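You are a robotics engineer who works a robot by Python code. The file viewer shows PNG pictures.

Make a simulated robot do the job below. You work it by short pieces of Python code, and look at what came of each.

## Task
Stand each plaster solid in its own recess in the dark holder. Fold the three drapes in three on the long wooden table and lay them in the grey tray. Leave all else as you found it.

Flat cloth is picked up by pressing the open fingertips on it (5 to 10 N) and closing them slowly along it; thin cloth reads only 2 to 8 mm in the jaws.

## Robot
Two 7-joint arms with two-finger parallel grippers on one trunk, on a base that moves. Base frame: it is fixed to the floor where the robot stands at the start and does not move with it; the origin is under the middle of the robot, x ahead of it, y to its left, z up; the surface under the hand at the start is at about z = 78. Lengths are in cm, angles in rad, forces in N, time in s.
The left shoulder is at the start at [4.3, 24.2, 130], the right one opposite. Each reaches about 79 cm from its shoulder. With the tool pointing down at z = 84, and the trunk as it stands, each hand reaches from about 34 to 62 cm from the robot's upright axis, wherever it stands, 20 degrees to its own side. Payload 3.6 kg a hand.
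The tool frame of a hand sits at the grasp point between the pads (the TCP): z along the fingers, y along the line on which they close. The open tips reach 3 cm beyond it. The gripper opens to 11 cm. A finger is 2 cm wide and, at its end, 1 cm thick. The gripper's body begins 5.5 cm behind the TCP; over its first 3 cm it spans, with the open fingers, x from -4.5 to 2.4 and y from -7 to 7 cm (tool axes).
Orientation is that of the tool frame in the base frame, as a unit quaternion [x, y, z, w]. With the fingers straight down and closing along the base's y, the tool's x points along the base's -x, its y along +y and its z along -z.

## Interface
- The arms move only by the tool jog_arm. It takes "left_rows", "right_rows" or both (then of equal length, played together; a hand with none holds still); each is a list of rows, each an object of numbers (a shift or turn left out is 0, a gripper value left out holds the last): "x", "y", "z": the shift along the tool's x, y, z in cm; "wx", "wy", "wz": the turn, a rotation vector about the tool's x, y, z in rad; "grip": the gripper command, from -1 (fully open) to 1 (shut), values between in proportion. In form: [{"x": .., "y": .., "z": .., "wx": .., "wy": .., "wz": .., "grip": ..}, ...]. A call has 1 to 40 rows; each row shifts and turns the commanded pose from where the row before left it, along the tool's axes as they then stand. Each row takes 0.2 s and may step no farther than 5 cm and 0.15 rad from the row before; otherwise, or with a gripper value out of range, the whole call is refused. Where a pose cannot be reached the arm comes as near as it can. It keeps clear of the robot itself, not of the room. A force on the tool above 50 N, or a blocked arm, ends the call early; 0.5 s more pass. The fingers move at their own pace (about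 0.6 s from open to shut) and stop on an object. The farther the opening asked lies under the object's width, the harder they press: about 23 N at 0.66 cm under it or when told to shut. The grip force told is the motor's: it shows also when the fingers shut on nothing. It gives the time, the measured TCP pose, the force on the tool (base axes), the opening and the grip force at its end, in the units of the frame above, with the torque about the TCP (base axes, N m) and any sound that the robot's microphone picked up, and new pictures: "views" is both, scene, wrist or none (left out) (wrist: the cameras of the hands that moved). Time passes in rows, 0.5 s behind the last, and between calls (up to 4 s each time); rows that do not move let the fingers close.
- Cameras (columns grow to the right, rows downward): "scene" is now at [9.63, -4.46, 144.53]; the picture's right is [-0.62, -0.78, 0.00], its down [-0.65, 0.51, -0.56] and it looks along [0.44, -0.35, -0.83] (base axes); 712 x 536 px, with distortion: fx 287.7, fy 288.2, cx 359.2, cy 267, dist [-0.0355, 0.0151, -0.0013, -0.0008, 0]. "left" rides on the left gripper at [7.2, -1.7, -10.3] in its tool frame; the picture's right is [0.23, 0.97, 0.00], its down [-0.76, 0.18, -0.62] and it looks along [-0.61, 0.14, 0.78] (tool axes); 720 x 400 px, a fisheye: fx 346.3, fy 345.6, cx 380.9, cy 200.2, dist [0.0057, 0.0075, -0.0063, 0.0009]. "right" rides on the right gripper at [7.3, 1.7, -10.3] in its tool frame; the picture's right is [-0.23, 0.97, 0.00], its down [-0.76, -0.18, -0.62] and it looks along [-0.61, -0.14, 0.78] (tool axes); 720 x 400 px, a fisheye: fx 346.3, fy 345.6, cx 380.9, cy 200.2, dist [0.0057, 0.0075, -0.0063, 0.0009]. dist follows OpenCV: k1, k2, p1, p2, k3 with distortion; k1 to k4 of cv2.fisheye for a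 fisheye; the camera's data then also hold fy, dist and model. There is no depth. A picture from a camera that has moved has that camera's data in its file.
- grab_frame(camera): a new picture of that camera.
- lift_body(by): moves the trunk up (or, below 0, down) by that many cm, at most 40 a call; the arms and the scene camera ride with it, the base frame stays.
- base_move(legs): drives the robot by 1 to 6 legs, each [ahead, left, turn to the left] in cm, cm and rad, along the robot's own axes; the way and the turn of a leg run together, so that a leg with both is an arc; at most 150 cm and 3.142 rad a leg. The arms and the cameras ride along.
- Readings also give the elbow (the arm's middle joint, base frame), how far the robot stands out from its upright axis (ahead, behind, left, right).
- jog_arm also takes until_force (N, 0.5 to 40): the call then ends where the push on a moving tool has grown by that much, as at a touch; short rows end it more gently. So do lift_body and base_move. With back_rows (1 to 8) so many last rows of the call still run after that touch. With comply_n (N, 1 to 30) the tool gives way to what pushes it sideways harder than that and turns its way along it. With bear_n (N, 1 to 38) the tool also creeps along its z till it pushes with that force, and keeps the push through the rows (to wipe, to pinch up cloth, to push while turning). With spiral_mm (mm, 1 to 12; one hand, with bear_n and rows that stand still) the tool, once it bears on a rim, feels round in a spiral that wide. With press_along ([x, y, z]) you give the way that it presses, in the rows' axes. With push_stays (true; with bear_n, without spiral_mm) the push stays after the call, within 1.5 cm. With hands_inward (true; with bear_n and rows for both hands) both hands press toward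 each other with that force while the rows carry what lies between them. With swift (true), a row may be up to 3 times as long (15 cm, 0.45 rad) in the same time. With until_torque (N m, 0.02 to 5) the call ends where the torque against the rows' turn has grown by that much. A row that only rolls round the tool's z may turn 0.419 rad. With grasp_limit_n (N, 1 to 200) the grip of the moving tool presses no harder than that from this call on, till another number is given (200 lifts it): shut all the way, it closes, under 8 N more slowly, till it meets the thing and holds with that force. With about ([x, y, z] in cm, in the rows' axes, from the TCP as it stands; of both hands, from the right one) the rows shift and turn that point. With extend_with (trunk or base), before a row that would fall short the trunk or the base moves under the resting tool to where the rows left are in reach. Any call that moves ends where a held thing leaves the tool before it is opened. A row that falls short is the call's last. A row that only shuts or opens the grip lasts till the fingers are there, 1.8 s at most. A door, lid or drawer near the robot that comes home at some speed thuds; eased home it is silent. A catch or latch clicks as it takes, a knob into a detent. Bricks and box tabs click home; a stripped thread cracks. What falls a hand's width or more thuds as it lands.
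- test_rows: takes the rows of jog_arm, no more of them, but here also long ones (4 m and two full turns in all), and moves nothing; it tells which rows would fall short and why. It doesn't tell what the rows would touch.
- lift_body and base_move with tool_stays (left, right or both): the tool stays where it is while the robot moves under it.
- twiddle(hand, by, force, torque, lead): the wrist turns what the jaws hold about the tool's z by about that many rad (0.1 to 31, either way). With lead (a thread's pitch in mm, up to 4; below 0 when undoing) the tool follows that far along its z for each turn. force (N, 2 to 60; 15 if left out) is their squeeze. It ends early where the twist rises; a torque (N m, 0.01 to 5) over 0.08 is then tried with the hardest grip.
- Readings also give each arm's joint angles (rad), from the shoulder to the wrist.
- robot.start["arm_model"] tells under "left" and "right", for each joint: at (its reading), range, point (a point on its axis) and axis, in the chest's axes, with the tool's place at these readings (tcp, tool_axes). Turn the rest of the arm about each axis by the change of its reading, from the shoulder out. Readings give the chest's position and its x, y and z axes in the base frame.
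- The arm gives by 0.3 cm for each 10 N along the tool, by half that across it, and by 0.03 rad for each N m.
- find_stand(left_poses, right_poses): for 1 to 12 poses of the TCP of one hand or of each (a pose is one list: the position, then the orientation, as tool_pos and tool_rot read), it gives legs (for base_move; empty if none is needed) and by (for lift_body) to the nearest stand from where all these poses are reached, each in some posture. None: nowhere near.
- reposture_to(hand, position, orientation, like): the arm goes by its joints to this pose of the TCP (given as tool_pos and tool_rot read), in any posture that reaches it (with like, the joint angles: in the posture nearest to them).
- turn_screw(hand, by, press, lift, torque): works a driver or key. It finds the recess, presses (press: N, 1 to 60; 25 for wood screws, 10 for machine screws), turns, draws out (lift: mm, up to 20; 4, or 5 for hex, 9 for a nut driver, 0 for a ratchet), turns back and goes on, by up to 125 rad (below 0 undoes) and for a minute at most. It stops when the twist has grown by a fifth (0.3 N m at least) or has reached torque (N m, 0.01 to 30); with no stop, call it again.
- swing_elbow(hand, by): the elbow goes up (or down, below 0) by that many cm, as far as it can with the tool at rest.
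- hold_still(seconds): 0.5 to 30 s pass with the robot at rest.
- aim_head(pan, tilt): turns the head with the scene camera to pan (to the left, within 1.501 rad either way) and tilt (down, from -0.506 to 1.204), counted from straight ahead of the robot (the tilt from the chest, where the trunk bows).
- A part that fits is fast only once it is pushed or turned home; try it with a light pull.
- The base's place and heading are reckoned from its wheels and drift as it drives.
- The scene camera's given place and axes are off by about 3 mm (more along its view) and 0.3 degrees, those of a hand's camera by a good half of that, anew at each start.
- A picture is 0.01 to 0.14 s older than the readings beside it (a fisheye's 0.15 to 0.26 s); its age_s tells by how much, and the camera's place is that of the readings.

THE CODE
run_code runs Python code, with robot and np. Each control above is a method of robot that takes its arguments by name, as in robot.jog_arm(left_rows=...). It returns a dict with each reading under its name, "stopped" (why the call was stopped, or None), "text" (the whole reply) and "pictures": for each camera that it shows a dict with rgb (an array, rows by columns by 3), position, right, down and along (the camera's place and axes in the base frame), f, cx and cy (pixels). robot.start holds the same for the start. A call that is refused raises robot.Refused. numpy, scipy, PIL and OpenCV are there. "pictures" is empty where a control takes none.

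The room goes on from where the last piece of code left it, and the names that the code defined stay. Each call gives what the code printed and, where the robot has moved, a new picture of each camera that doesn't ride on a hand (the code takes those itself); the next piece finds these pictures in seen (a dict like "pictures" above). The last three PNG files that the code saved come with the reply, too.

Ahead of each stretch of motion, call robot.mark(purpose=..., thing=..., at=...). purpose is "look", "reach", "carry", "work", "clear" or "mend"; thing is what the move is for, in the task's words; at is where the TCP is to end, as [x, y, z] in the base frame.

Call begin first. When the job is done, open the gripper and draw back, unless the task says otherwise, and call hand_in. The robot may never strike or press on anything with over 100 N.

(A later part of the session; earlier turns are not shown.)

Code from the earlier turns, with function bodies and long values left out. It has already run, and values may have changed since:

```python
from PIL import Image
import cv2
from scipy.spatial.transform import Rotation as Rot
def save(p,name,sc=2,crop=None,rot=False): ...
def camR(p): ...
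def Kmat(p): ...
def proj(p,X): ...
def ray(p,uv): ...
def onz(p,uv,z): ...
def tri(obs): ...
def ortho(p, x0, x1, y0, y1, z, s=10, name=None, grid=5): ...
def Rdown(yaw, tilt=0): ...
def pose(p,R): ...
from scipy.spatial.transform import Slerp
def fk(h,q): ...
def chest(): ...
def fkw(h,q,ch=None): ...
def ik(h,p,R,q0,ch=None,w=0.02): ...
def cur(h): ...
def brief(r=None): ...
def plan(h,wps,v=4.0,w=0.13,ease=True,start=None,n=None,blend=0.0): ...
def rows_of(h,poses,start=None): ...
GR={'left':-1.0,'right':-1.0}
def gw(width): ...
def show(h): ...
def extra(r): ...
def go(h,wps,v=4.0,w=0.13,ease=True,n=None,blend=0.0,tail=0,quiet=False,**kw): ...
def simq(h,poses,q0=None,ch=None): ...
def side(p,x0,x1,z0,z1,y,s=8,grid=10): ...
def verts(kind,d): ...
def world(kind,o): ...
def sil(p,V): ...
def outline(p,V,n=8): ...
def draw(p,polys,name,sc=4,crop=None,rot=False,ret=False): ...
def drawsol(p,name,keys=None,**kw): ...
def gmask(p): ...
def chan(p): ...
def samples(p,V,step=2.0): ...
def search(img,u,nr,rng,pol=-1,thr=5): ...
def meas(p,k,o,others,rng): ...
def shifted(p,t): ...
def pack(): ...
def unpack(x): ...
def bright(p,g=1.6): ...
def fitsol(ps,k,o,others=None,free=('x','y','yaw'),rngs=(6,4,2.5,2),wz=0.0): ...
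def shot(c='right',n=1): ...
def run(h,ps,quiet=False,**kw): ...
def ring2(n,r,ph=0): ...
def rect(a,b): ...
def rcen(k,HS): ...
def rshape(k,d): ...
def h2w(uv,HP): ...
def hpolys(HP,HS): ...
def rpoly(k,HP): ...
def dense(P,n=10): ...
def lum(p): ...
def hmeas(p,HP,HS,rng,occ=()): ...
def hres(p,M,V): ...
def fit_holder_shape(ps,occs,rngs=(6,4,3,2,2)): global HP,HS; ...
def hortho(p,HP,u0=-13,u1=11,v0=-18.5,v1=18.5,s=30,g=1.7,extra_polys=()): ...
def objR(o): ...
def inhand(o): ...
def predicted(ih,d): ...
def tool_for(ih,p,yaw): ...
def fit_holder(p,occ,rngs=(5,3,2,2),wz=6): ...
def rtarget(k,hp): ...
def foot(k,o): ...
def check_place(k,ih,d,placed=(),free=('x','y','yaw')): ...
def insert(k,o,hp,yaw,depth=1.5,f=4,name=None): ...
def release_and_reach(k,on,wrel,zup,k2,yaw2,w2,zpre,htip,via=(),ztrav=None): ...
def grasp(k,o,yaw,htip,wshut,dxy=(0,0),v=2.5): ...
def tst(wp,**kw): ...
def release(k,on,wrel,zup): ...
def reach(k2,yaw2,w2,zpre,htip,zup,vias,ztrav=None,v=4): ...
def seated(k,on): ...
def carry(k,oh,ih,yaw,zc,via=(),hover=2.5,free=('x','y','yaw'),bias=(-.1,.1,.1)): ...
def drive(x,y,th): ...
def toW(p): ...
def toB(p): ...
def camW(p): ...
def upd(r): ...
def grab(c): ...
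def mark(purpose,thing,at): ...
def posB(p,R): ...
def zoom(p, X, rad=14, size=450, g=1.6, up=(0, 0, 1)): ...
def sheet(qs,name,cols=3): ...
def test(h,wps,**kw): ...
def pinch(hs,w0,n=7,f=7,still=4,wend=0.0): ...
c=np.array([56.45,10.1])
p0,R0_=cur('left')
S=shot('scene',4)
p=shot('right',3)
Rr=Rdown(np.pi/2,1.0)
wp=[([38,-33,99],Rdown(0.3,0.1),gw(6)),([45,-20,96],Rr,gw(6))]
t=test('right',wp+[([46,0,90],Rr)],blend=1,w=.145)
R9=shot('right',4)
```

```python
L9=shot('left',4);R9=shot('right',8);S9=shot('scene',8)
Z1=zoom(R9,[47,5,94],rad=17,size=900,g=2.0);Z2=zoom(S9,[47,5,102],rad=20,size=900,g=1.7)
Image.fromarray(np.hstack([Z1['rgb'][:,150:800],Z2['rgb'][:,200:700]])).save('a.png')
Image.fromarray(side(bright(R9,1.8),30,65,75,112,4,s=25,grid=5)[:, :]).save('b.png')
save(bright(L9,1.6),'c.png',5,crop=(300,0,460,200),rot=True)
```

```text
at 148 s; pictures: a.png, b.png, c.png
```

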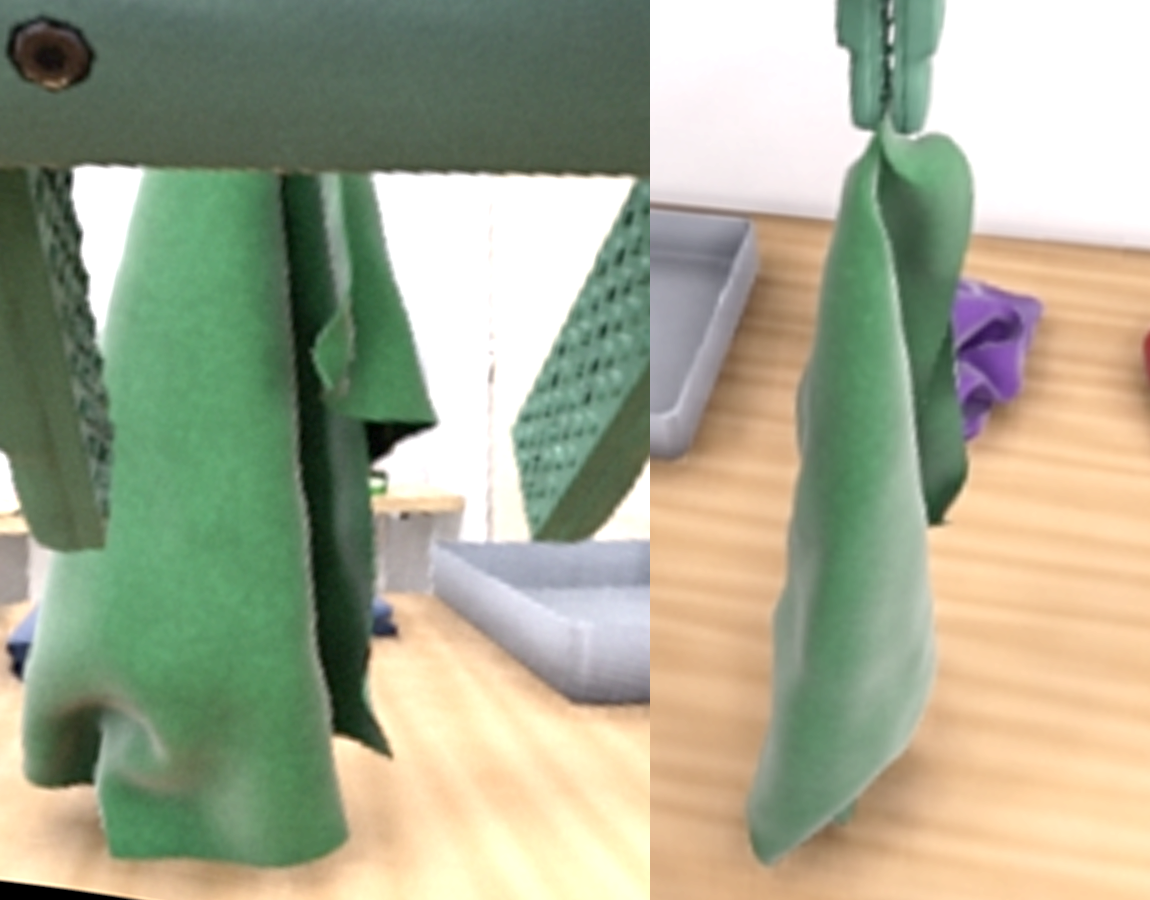

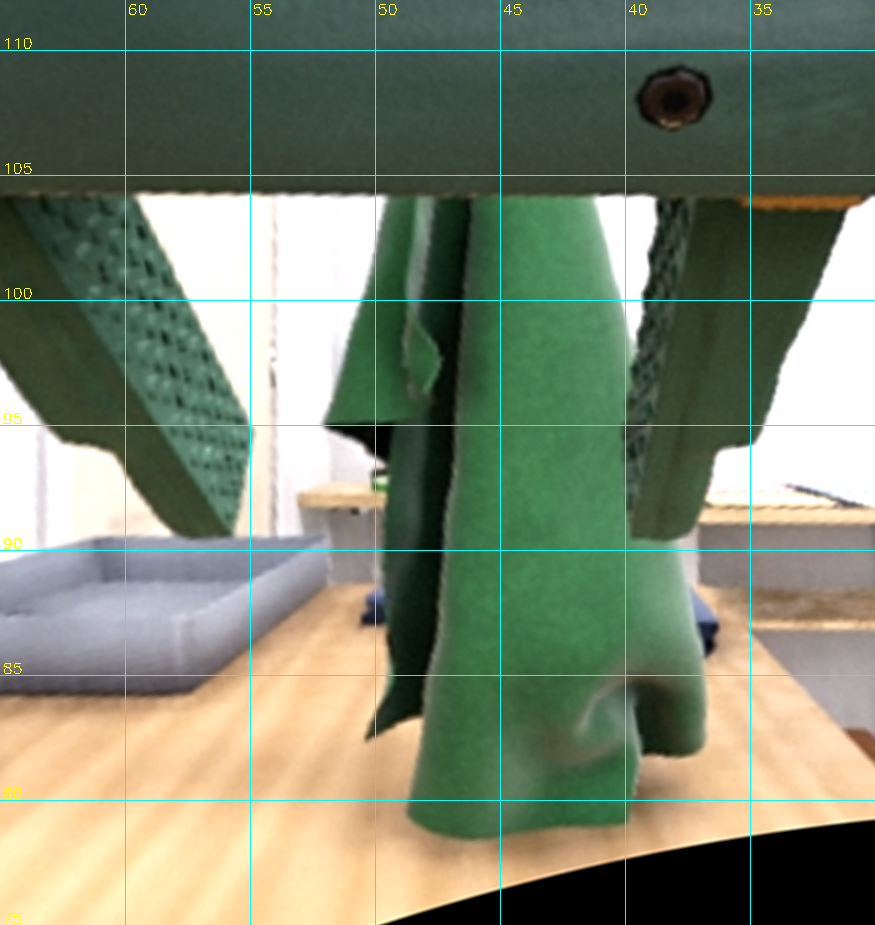

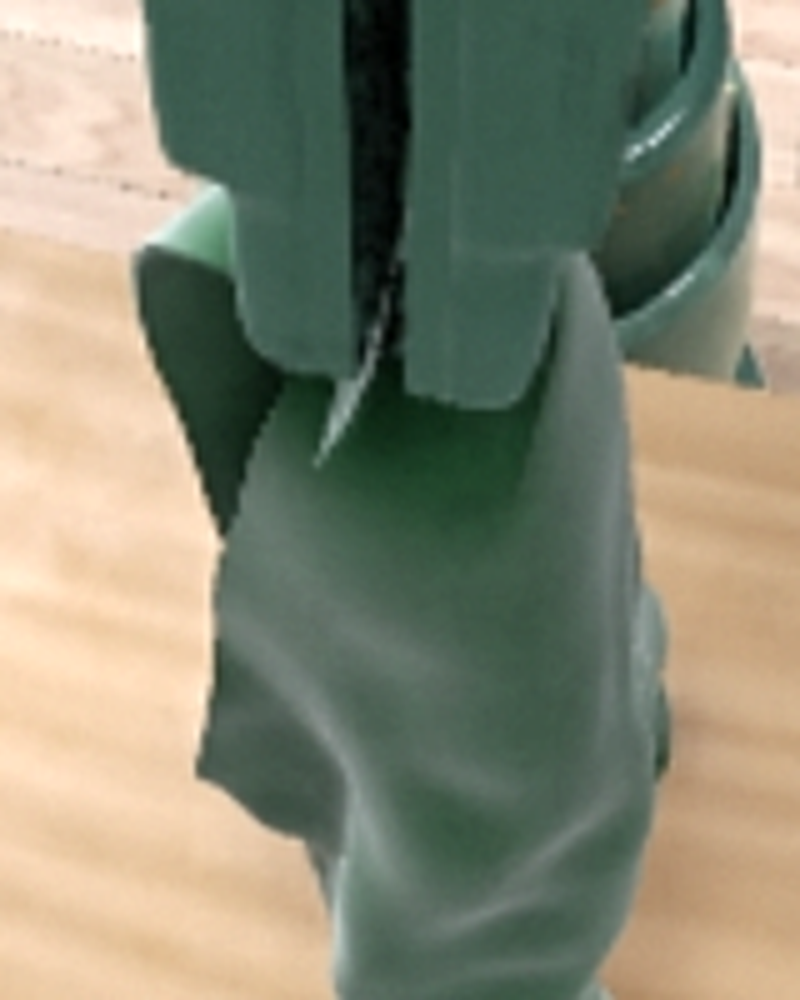

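```python
def epi(pa,uv,pb,name,d0=10,d1=70,sc=1):
    pass
def lc(u,v): return (460-u/5-.5,200-v/5-.5)
print('short tip',tri([(Z1,(330+150,395)),(Z2,(945-650+200,523))]))
print('short tip b',tri([(Z1,(312+150,350)),(Z2,(968-650+200,470))]))
print('far flap',tri([(Z1,(438+150,424)),(L9,lc(198,775))]))
print('far flap/short',tri([(Z1,(330+150,395)),(L9,lc(198,775))]))
print('low tip',tri([(Z1,(392+150,757)),(Z2,(845-650+200,826))]))
print('bottom a',tri([(Z1,(112+150,857)),(Z2,(845-650+200,826))]))
print('bottom near',tri([(Z1,(30+150,780)),(Z2,(765-650+200,862))]))
```

```text
short tip (array([47.901,  2.898, 96.044]), [array([ 0.5, -0.4]), array([-0.1,  0.4])])
short tip b (array([48.016,  2.158, 98.335]), [array([ 24.6, -21.3]), array([-5.8, 23.2])])
far flap (array([49.232,  0.374, 95.316]), [array([-58.2,  -8.5]), array([  8.7, -15.8])])
far flap/short (array([47.532,  0.888, 96.014]), [array([-2.6, -0.3]), array([ 0.3, -0.8])])
low tip (array([45.496,  6.784, 79.317]), [array([-134.3,   57.3]), array([  20.6, -102.6])])
bottom a (array([39.759,  6.948, 77.789]), [array([ 1.1, -0.6]), array([0.1, 0.9])])
bottom near (array([36.147, 10.503, 79.77 ]), [array([ 4.2, -2.3]), array([0.4, 3.8])])
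at 148 s; pictures: none, as the robot has not moved
```

```python
Rr=Rdown(np.pi/2,1.35)
wp=[([48,-7,98.8],Rr,gw(4.0))]
t=test('right',wp+[([48,2,97.5],Rr)]);assert 'every row' in t
mark('reach','green drape',[48,1.5,97.7])
go('right',wp,v=3.5)
R10=shot('right',6);save(bright(R10,1.7),'a.png',2,rot=True)
Z3=zoom(R10,[48,3,99],rad=7,size=800,g=2.2);Z4=zoom(R9,[48,3,99],rad=7,size=800,g=2.2);sheet([Z3,Z4],'b.png',2)
```

```text
8 rows: every row is in reach
t 149.9 stop None right pos [47.95, -7.0, 98.86] rot [-0.556, 0.5511, 0.4405, 0.4394] F [0.49, -0.64, -0.8] T [0.12, -0.0, 0.06] w 4.13 gf 0.0 q [0.679, 0.562, -0.654, 1.616, 2.318, -1.26, -0.881] elb [22.92, -39.51, 100.01] chest [4.43, -0.25, 122.16]
  >> right joints allow a turn about the tool's z of: [4.363, -2.618]
at 150 s; pictures: scene, a.png, b.png
```

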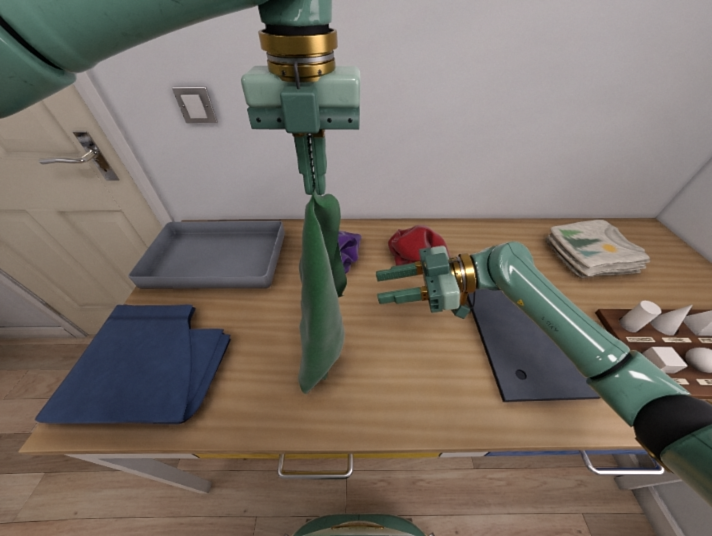

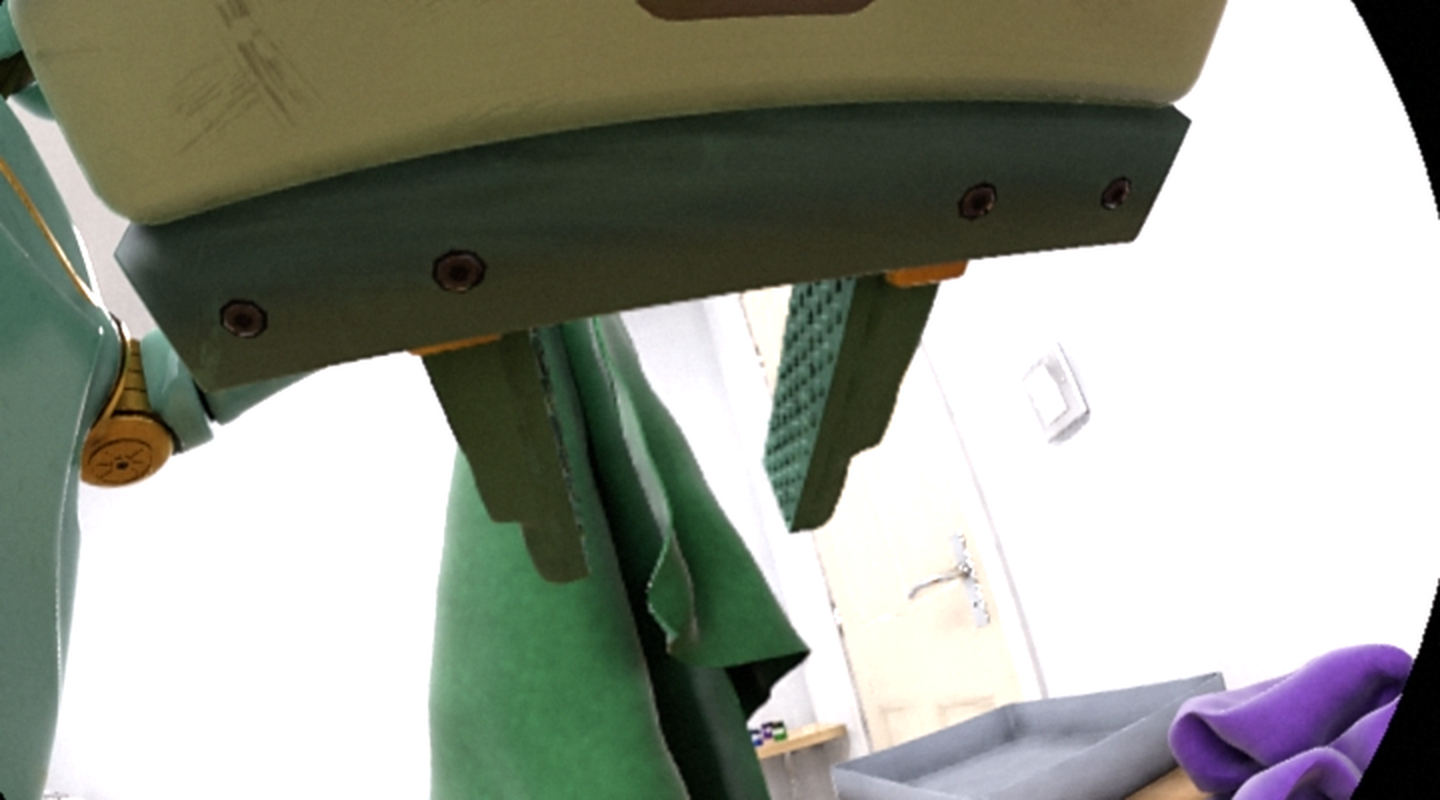

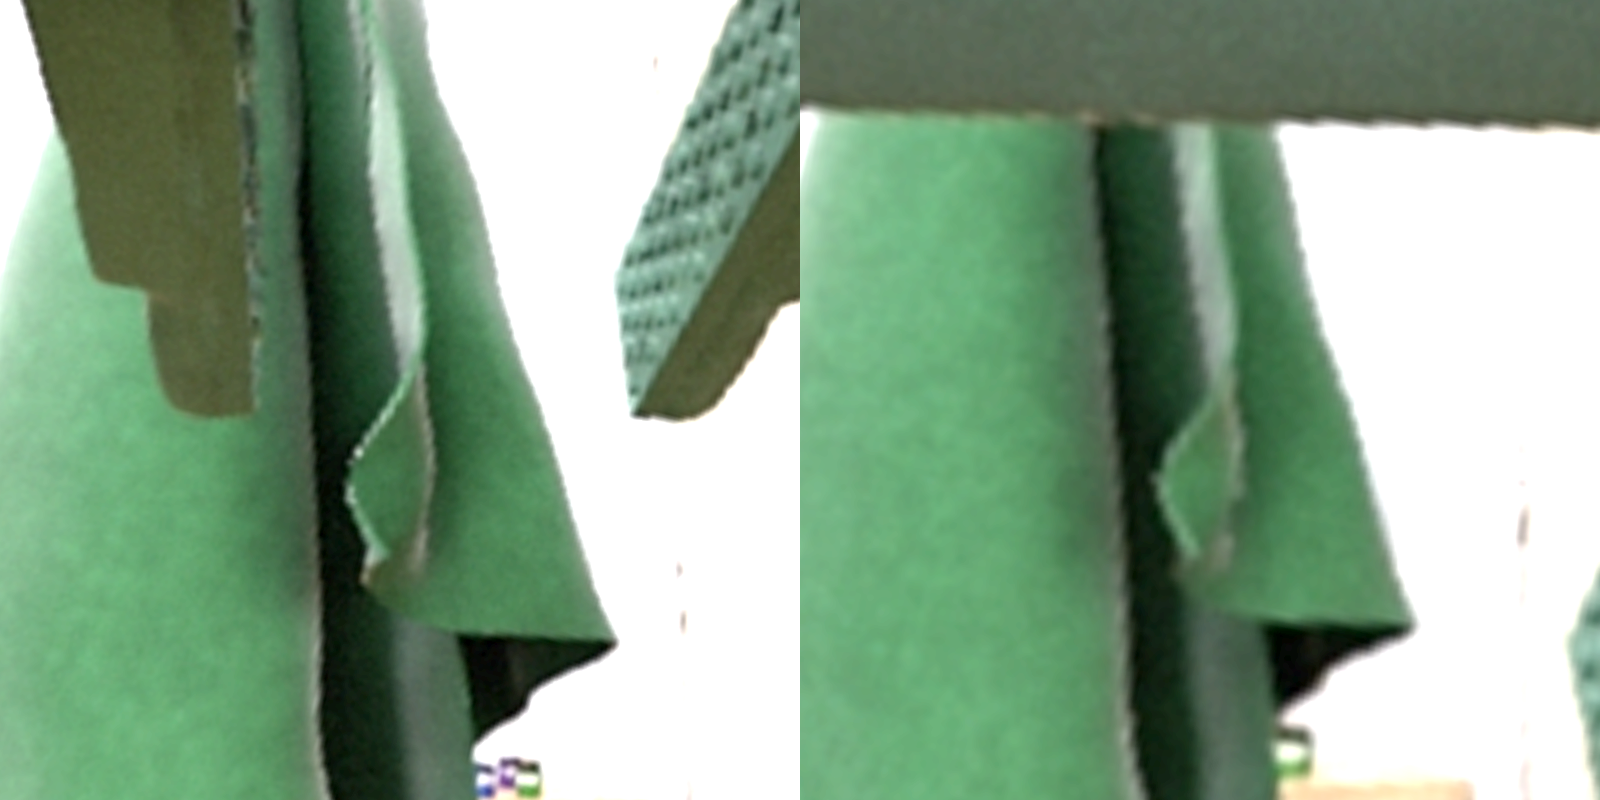

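```python
def front(p,y0,y1,z0,z1,x,s=40,grid=1):
    ys=np.arange(y1,y0,-1/s);zs=np.arange(z1,z0,-1/s)
    Z,Y=np.meshgrid(zs,ys,indexing='ij')
    uv=proj(p,np.stack([np.full(Y.size,x),Y.ravel(),Z.ravel()],1)).astype(np.float32)
    im=cv2.remap(p['rgb'],uv[:,0].reshape(Y.shape),uv[:,1].reshape(Y.shape),cv2.INTER_CUBIC).copy();ov=im.copy()
    for z in np.arange(np.ceil(z0/grid)*grid,z1,grid):
        r=int((z1-z)*s);cv2.line(ov,(0,r),(im.shape[1],r),(0,255,255),1)
    for y in np.arange(np.ceil(y0/grid)*grid,y1,grid):
        c=int((y1-y)*s);cv2.line(ov,(c,0),(c,im.shape[0]),(0,255,255),1)
    im=cv2.addWeighted(im,.75,ov,.25,0)
    for z in np.arange(np.ceil(z0/grid)*grid,z1,grid): cv2.putText(im,'%g'%z,(2,int((z1-z)*s)-2),0,.45,(255,0,0),1)
    for y in np.arange(np.ceil(y0/grid)*grid,y1,grid): cv2.putText(im,'%g'%y,(int((y1-y)*s)+2,14),0,.45,(255,0,0),1)
    return im
S10=shot('scene',8);L10=shot('left',8)
Image.fromarray(np.hstack([front(bright(S10,2),-6,10,88,120,48,s=28,grid=2),front(bright(L10,2),-6,10,88,120,48,s=28,grid=2)])).save('a.png')
for a,b in(((350,490),(358,485)),((365,578),(375,570)),((615,640),(617,628)),((410,375),(420,385))):
    print(tri([(Z3,a),(Z4,b)]))
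```

```text
(array([47.209,  3.013, 97.445]), [array([ 3.7, -3. ]), array([-3.6,  2.9])])
(array([47.468,  2.72 , 95.943]), [array([ 4.1, -4.5]), array([-4. ,  4.4])])
(array([52.625,  6.492, 94.969]), [array([4. , 0.4]), array([-4. , -0.4])])
(array([48.088,  1.388, 99.074]), [array([ 2.6, -1.1]), array([-2.5,  1. ])])
at 150 s; pictures: a.png
```

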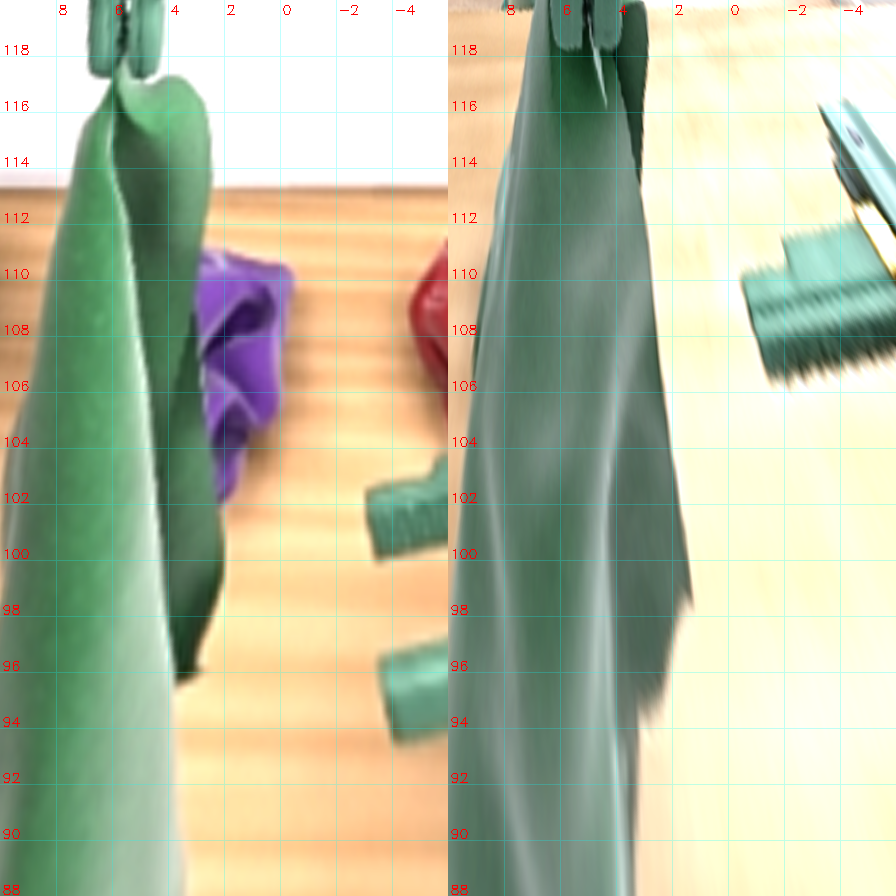

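```python
Rr=Rdown(np.pi/2,1.35);zt=Rr.apply([0,0,1]);T=np.array([47.95,4.3,97.25])-3*zt
mark('reach','green drape',T)
go('right',[(T-4*zt,Rr,gw(2.6)),(T,Rr)],v=2)
p=shot('right',4);save(bright(p,1.9),'a.png',3,crop=(230,30,530,260),rot=True)
S=shot('scene',4);save(bright(S,1.5),'b.png',6,crop=(270,180,420,330))
```

```text
t 151.7 stop None right pos [47.95, 1.43, 97.87] rot [-0.5519, 0.5522, 0.4416, 0.4421] F [0.4, -0.75, -0.8] T [0.13, -0.0, 0.06] w 2.63 gf 0.0 q [0.724, 0.393, -0.766, 1.571, 2.128, -1.108, -0.855] elb [24.97, -34.5, 98.81] chest [4.44, -0.24, 122.14]
  >> right joints allow a turn about the tool's z of: [4.363, -2.269]
at 152 s; pictures: scene, a.png, b.png
```

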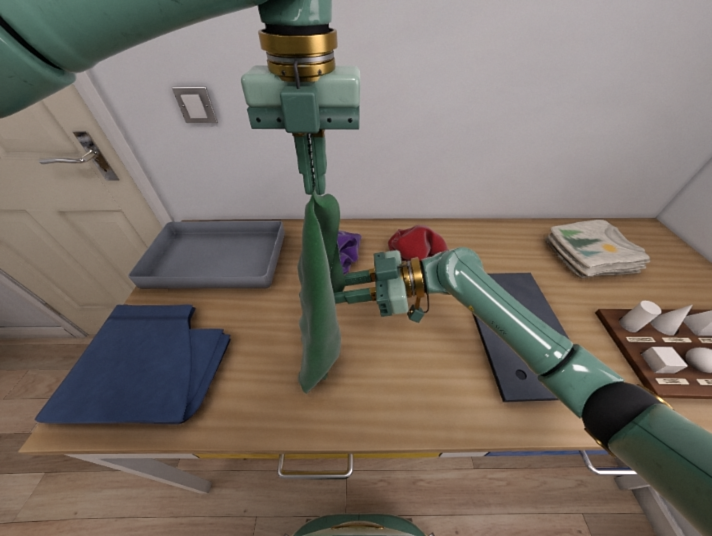

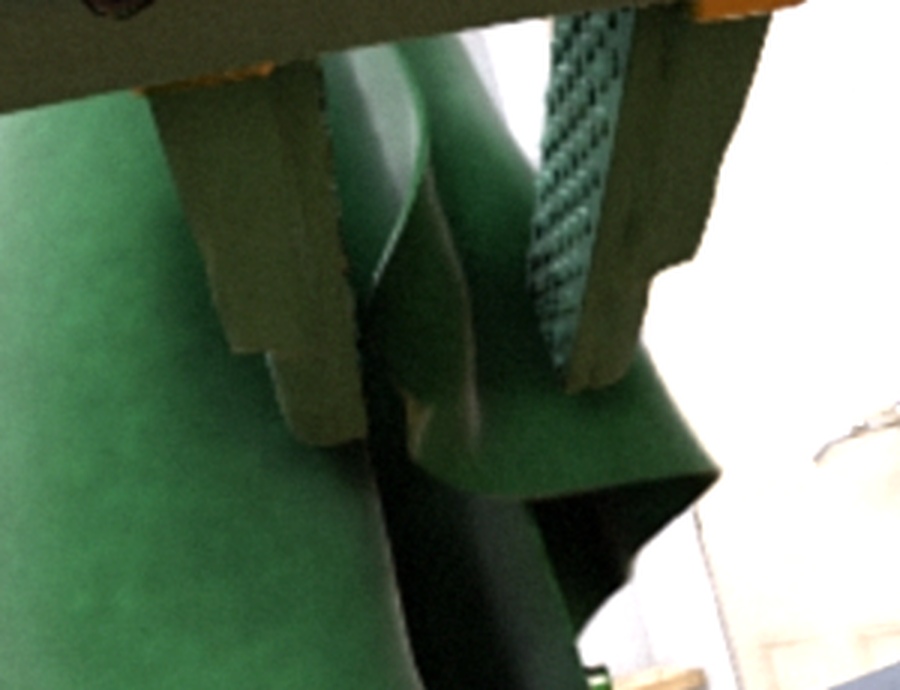

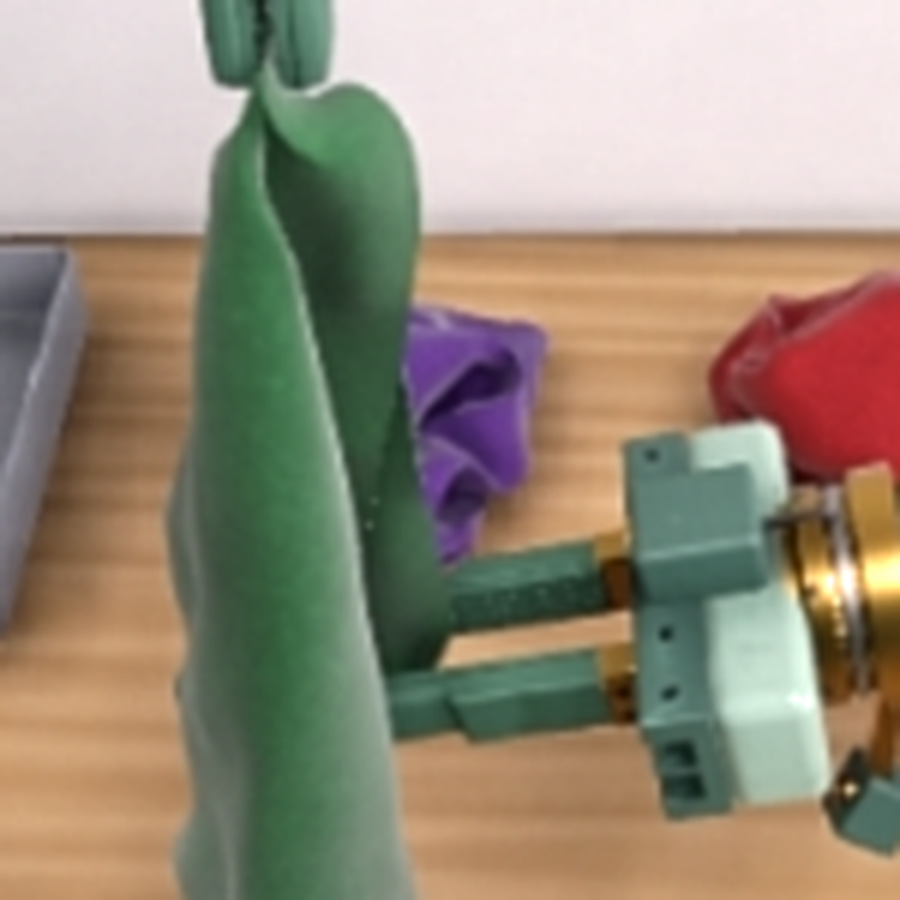

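```python
mark('work','green drape',T)
r=upd(robot.jog_arm(right_rows=[{'grip':gw(1.6)},{'grip':1.0}]));GR['right']=1.0;show('right')
p=shot('right',3);save(bright(p,1.9),'a.png',3,crop=(230,30,530,260),rot=True)
def tipof(h): p,R=cur(h);return p+R.apply([0,0,3])
def Rh(h,inw=0,fwd=0,yaw=None):
    # closing along x, camera outside; inw: fingers lean toward the other hand; fwd: fingers lean away from the robot
    s=1 if h=='right' else -1
    return Rot.from_euler('y',-fwd)*Rdown(s*np.pi/2 if yaw is None else yaw,inw)
def ease_u(N):
    w=np.ones(N)
    if N>2: w[0]=.5;w[-1]=.35
    if N>4: w[-2]=.7
    return np.cumsum(w)/w.sum()
def both_rows(PLs,PRs): return dict(left_rows=rows_of('left',PLs),right_rows=rows_of('right',PRs))
def test2(PLs,PRs):
    t=robot.test_rows(**both_rows(PLs,PRs))['text'];print(len(PLs),'rows:',t[:500]);return 'every row' in t and 'short' not in t
def run2(PLs,PRs,**kw):
    r=upd(robot.jog_arm(**both_rows(PLs,PRs),**kw));GR['left']=PLs[-1][2];GR['right']=PRs[-1][2];show('left');show('right');extra(r);return r
def tipposes(h,tips,Rs,g=None): return [(np.array(t)-R.apply([0,0,3]),R,GR[h] if g is None else g[i]) for i,(t,R) in enumerate(zip(tips,Rs))]
def spread(mid1,d1,RL,RR,N):
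    a,b=tipof('left'),tipof('right');m0=(a+b)/2;v0=a-b;d0=np.linalg.norm(v0);v0/=d0;v1=np.array([0,1.,0])
    ax=np.cross(v0,v1);ang=np.arctan2(np.linalg.norm(ax),v0@v1);ax/=np.linalg.norm(ax)
    sl={h:Slerp([0,1],Rot.concatenate([cur(h)[1],R])) for h,R in(('left',RL),('right',RR))}
    U=ease_u(N);TL=[];TR=[]
    for u in U:
        v=Rot.from_rotvec(ax*ang*u).apply(v0)*(d0+(d1-d0)*u)/2;m=m0+(np.array(mid1)-m0)*np.array([u,u,1-(1-u)**1.5]);TL.append(m+v);TR.append(m-v)
    return tipposes('left',TL,sl['left'](np.minimum(U,1))),tipposes('right',TR,sl['right'](np.minimum(U,1)))
print(tipof('left'),tipof('right'))
for mid,inw,fwd in(([58,0,119],.35,.6),([55,0,119],.35,.5),([60,0,119],.35,.7)):
    a,b=spread(mid,21.5,Rh('left',inw,fwd),Rh('right',inw,fwd),16);test2(a,b)
```

```text
t 153.1 stop None right pos [47.97, 1.39, 97.83] rot [-0.5498, 0.5512, 0.4436, 0.4439] F [0.41, -0.85, -0.8] T [0.12, 0.01, 0.05] w 0.23 gf 23.2 q [0.719, 0.391, -0.761, 1.567, 2.136, -1.11, -0.866] elb [24.87, -34.41, 98.68] chest [4.45, -0.23, 122.14]
[ 47.089   4.916 118.59 ] [47.975  4.322 97.193]
16 rows: every row is in reach
16 rows: every row is in reach
16 rows: every row is in reach
at 154 s; pictures: scene, a.png
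```

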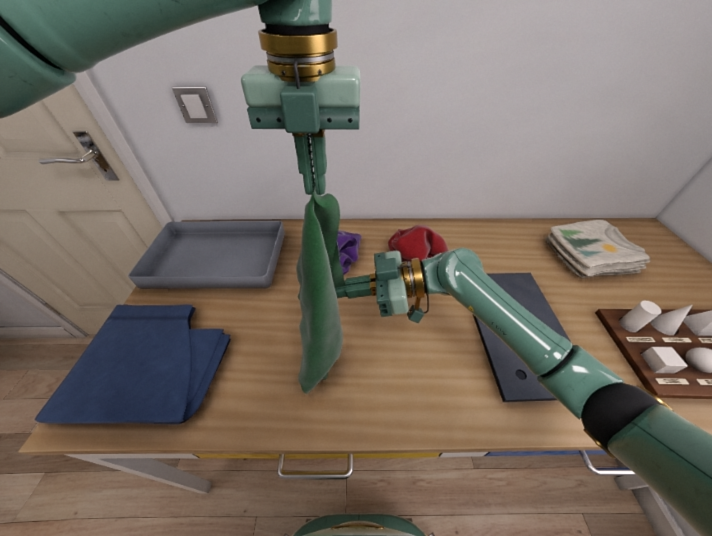

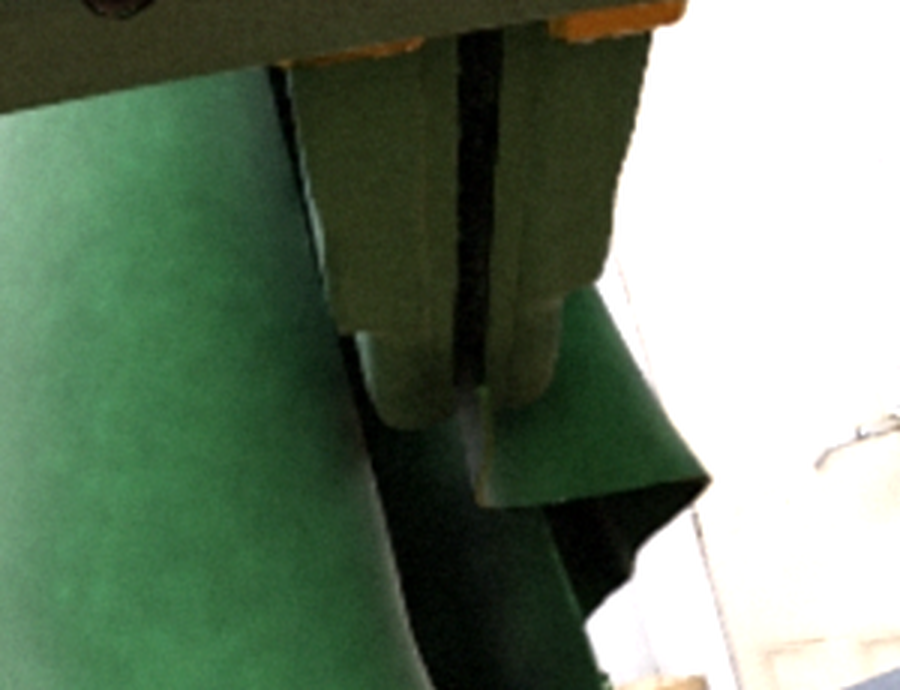

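```python
a,b=spread([57,0,119],21.5,Rh('left',.35,.55),Rh('right',.35,.55),16)
assert test2(a,b)
mark('carry','green drape',a[-1][0])
run2(a+a[-1:]*3,b+b[-1:]*3)
S=shot('scene',6);save(bright(S,1.3),'a.png',3,crop=(180,60,540,420))
Image.fromarray(front(bright(S,1.5),-22,22,74,124,57,s=18,grid=2)).save('b.png')
pl=shot('left',3);pr=shot('right',3)
Image.fromarray(np.vstack([bright(pl,1.4)['rgb'][::-1,::-1],bright(pr,1.4)['rgb'][::-1,::-1]])).resize((1080,1200)).save('c.png')
```

```text
16 rows: every row is in reach
t 160.4 stop None left pos [55.56, 11.78, 121.45] rot [0.7053, 0.6352, 0.0671, 0.3073] F [-0.36, -0.35, 0.0] T [0.01, -0.02, -0.01] w 0.26 gf 22.9 q [1.951, 0.698, -1.447, 1.751, 1.963, -1.478, -0.138] elb [31.14, 41.75, 129.0] chest [4.45, -0.23, 122.14]
t 160.4 stop None right pos [55.44, -11.66, 121.5] rot [-0.703, 0.6378, -0.0713, 0.3063] F [-0.87, -0.31, -0.9] T [0.08, -0.11, -0.02] w 0.23 gf 23.0 q [1.679, 0.614, -1.07, 1.756, 1.908, -1.81, -0.009] elb [33.42, -40.24, 123.1] chest [4.45, -0.23, 122.14]
  >> left_mean force: [-0.31, -0.39, -0.17]
  >> right_mean force: [-1.01, -0.16, -0.92]
  >> left joints allow a turn about the tool's z of: [2.967, -3.84]
  >> right joints allow a turn about the tool's z of: [3.142, -3.142]
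at 162 s; pictures: scene, a.png, b.png, c.png
```

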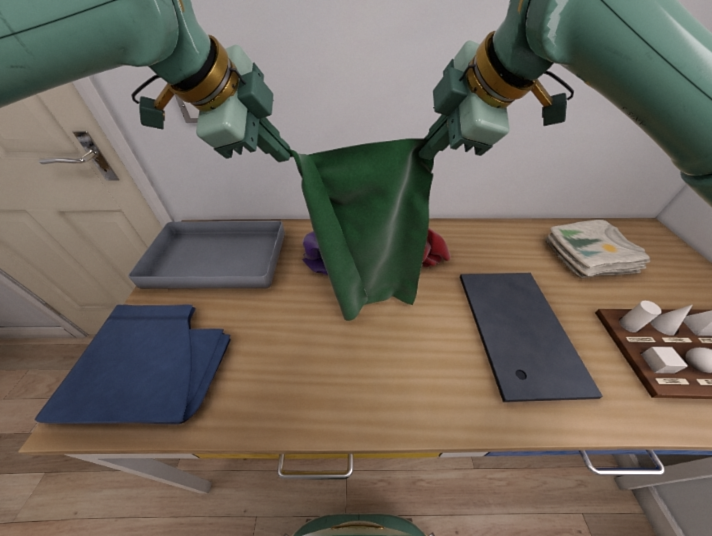

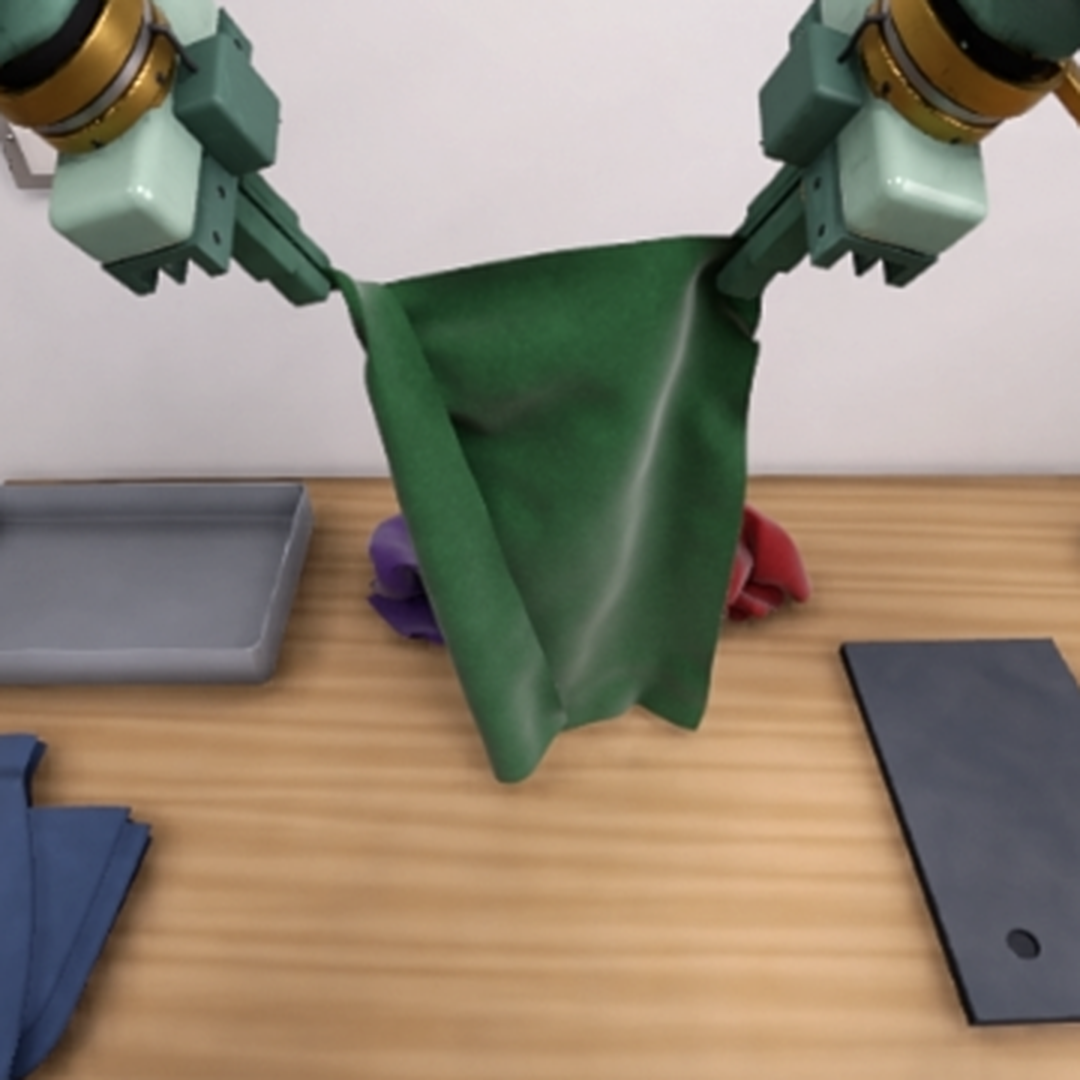

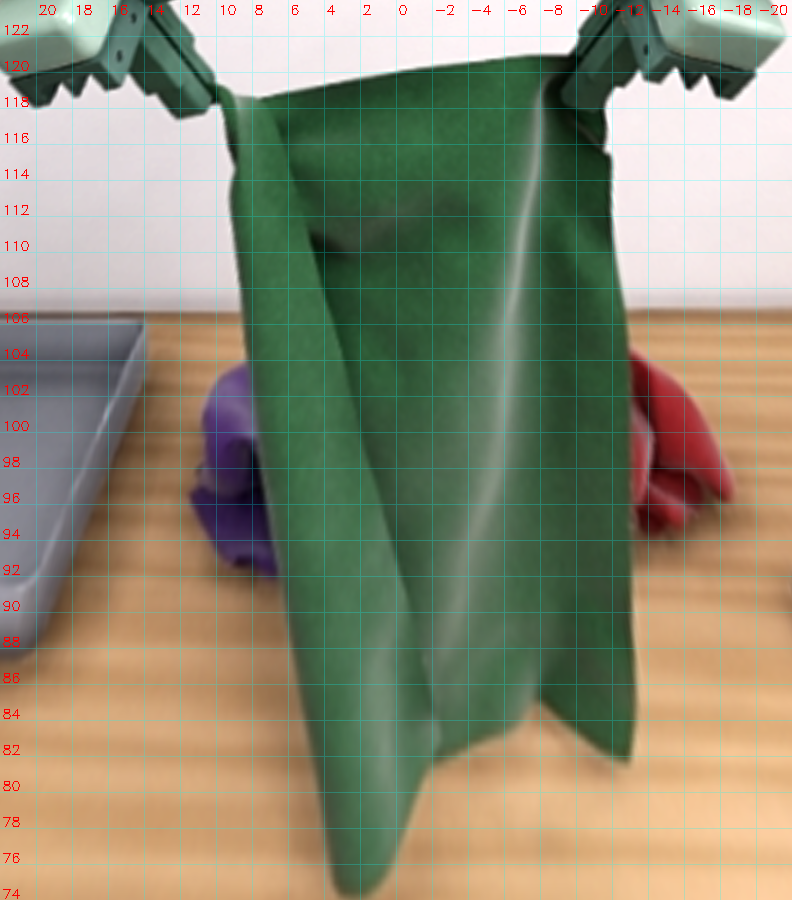

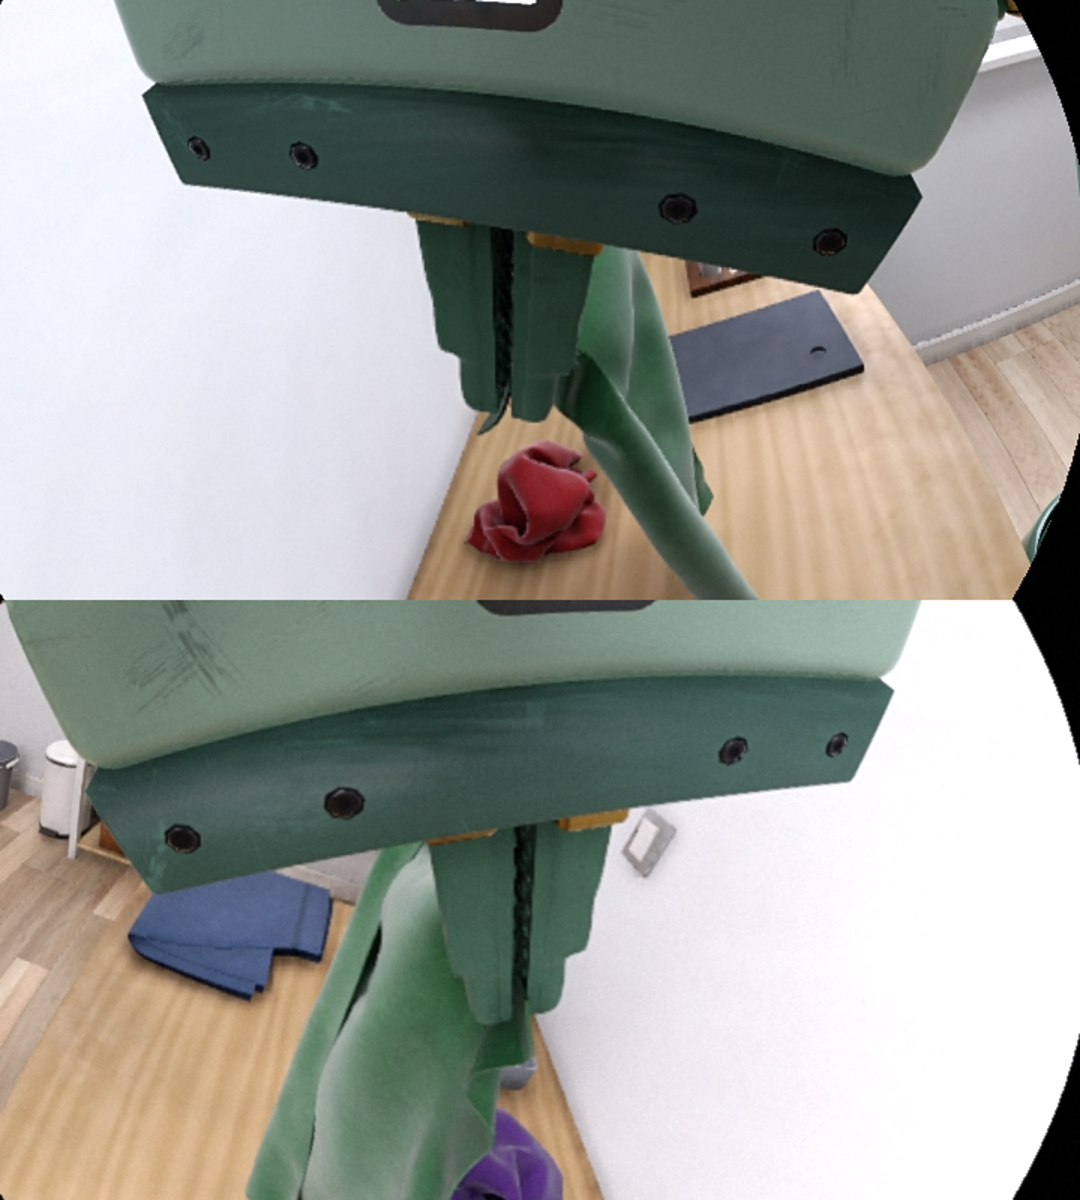

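```python
p0,R0_=cur('left')
mark('work','green drape',p0)
ps=[(p0,R0_*Rot.from_rotvec([0,0,1.4*u]),1.0) for u in ease_u(8)]
run('left',ps+ps[-1:]*3)
def look_hang(x=57):
    S=shot('scene',6);save(bright(S,1.4),'a.png',3,crop=(180,60,540,420))
    pl=shot('left',3);pr=shot('right',3)
    Image.fromarray(np.vstack([bright(pl,1.4)['rgb'][::-1,::-1],bright(pr,1.4)['rgb'][::-1,::-1]])).resize((1080,1200)).save('c.png')
    return S,pl,pr
S,pl,pr=look_hang()
```

```text
t 163.8 stop None left pos [55.53, 11.79, 121.41] rot [0.9484, 0.0337, 0.2499, 0.1921] F [-0.3, -0.04, -0.2] T [-0.02, -0.01, 0.04] w 0.26 gf 22.8 q [1.834, 0.681, -1.292, 1.756, 1.936, -1.602, -1.491] elb [31.91, 41.44, 126.5] chest [4.44, -0.23, 122.17]
  >> left_mean force: [-0.3, -0.11, -0.2]
  >> right_mean force: [-1.0, -0.43, -0.87]
  >> left joints allow a turn about the tool's z of: [1.571, -5.236]
at 165 s; pictures: scene, a.png, c.png
```

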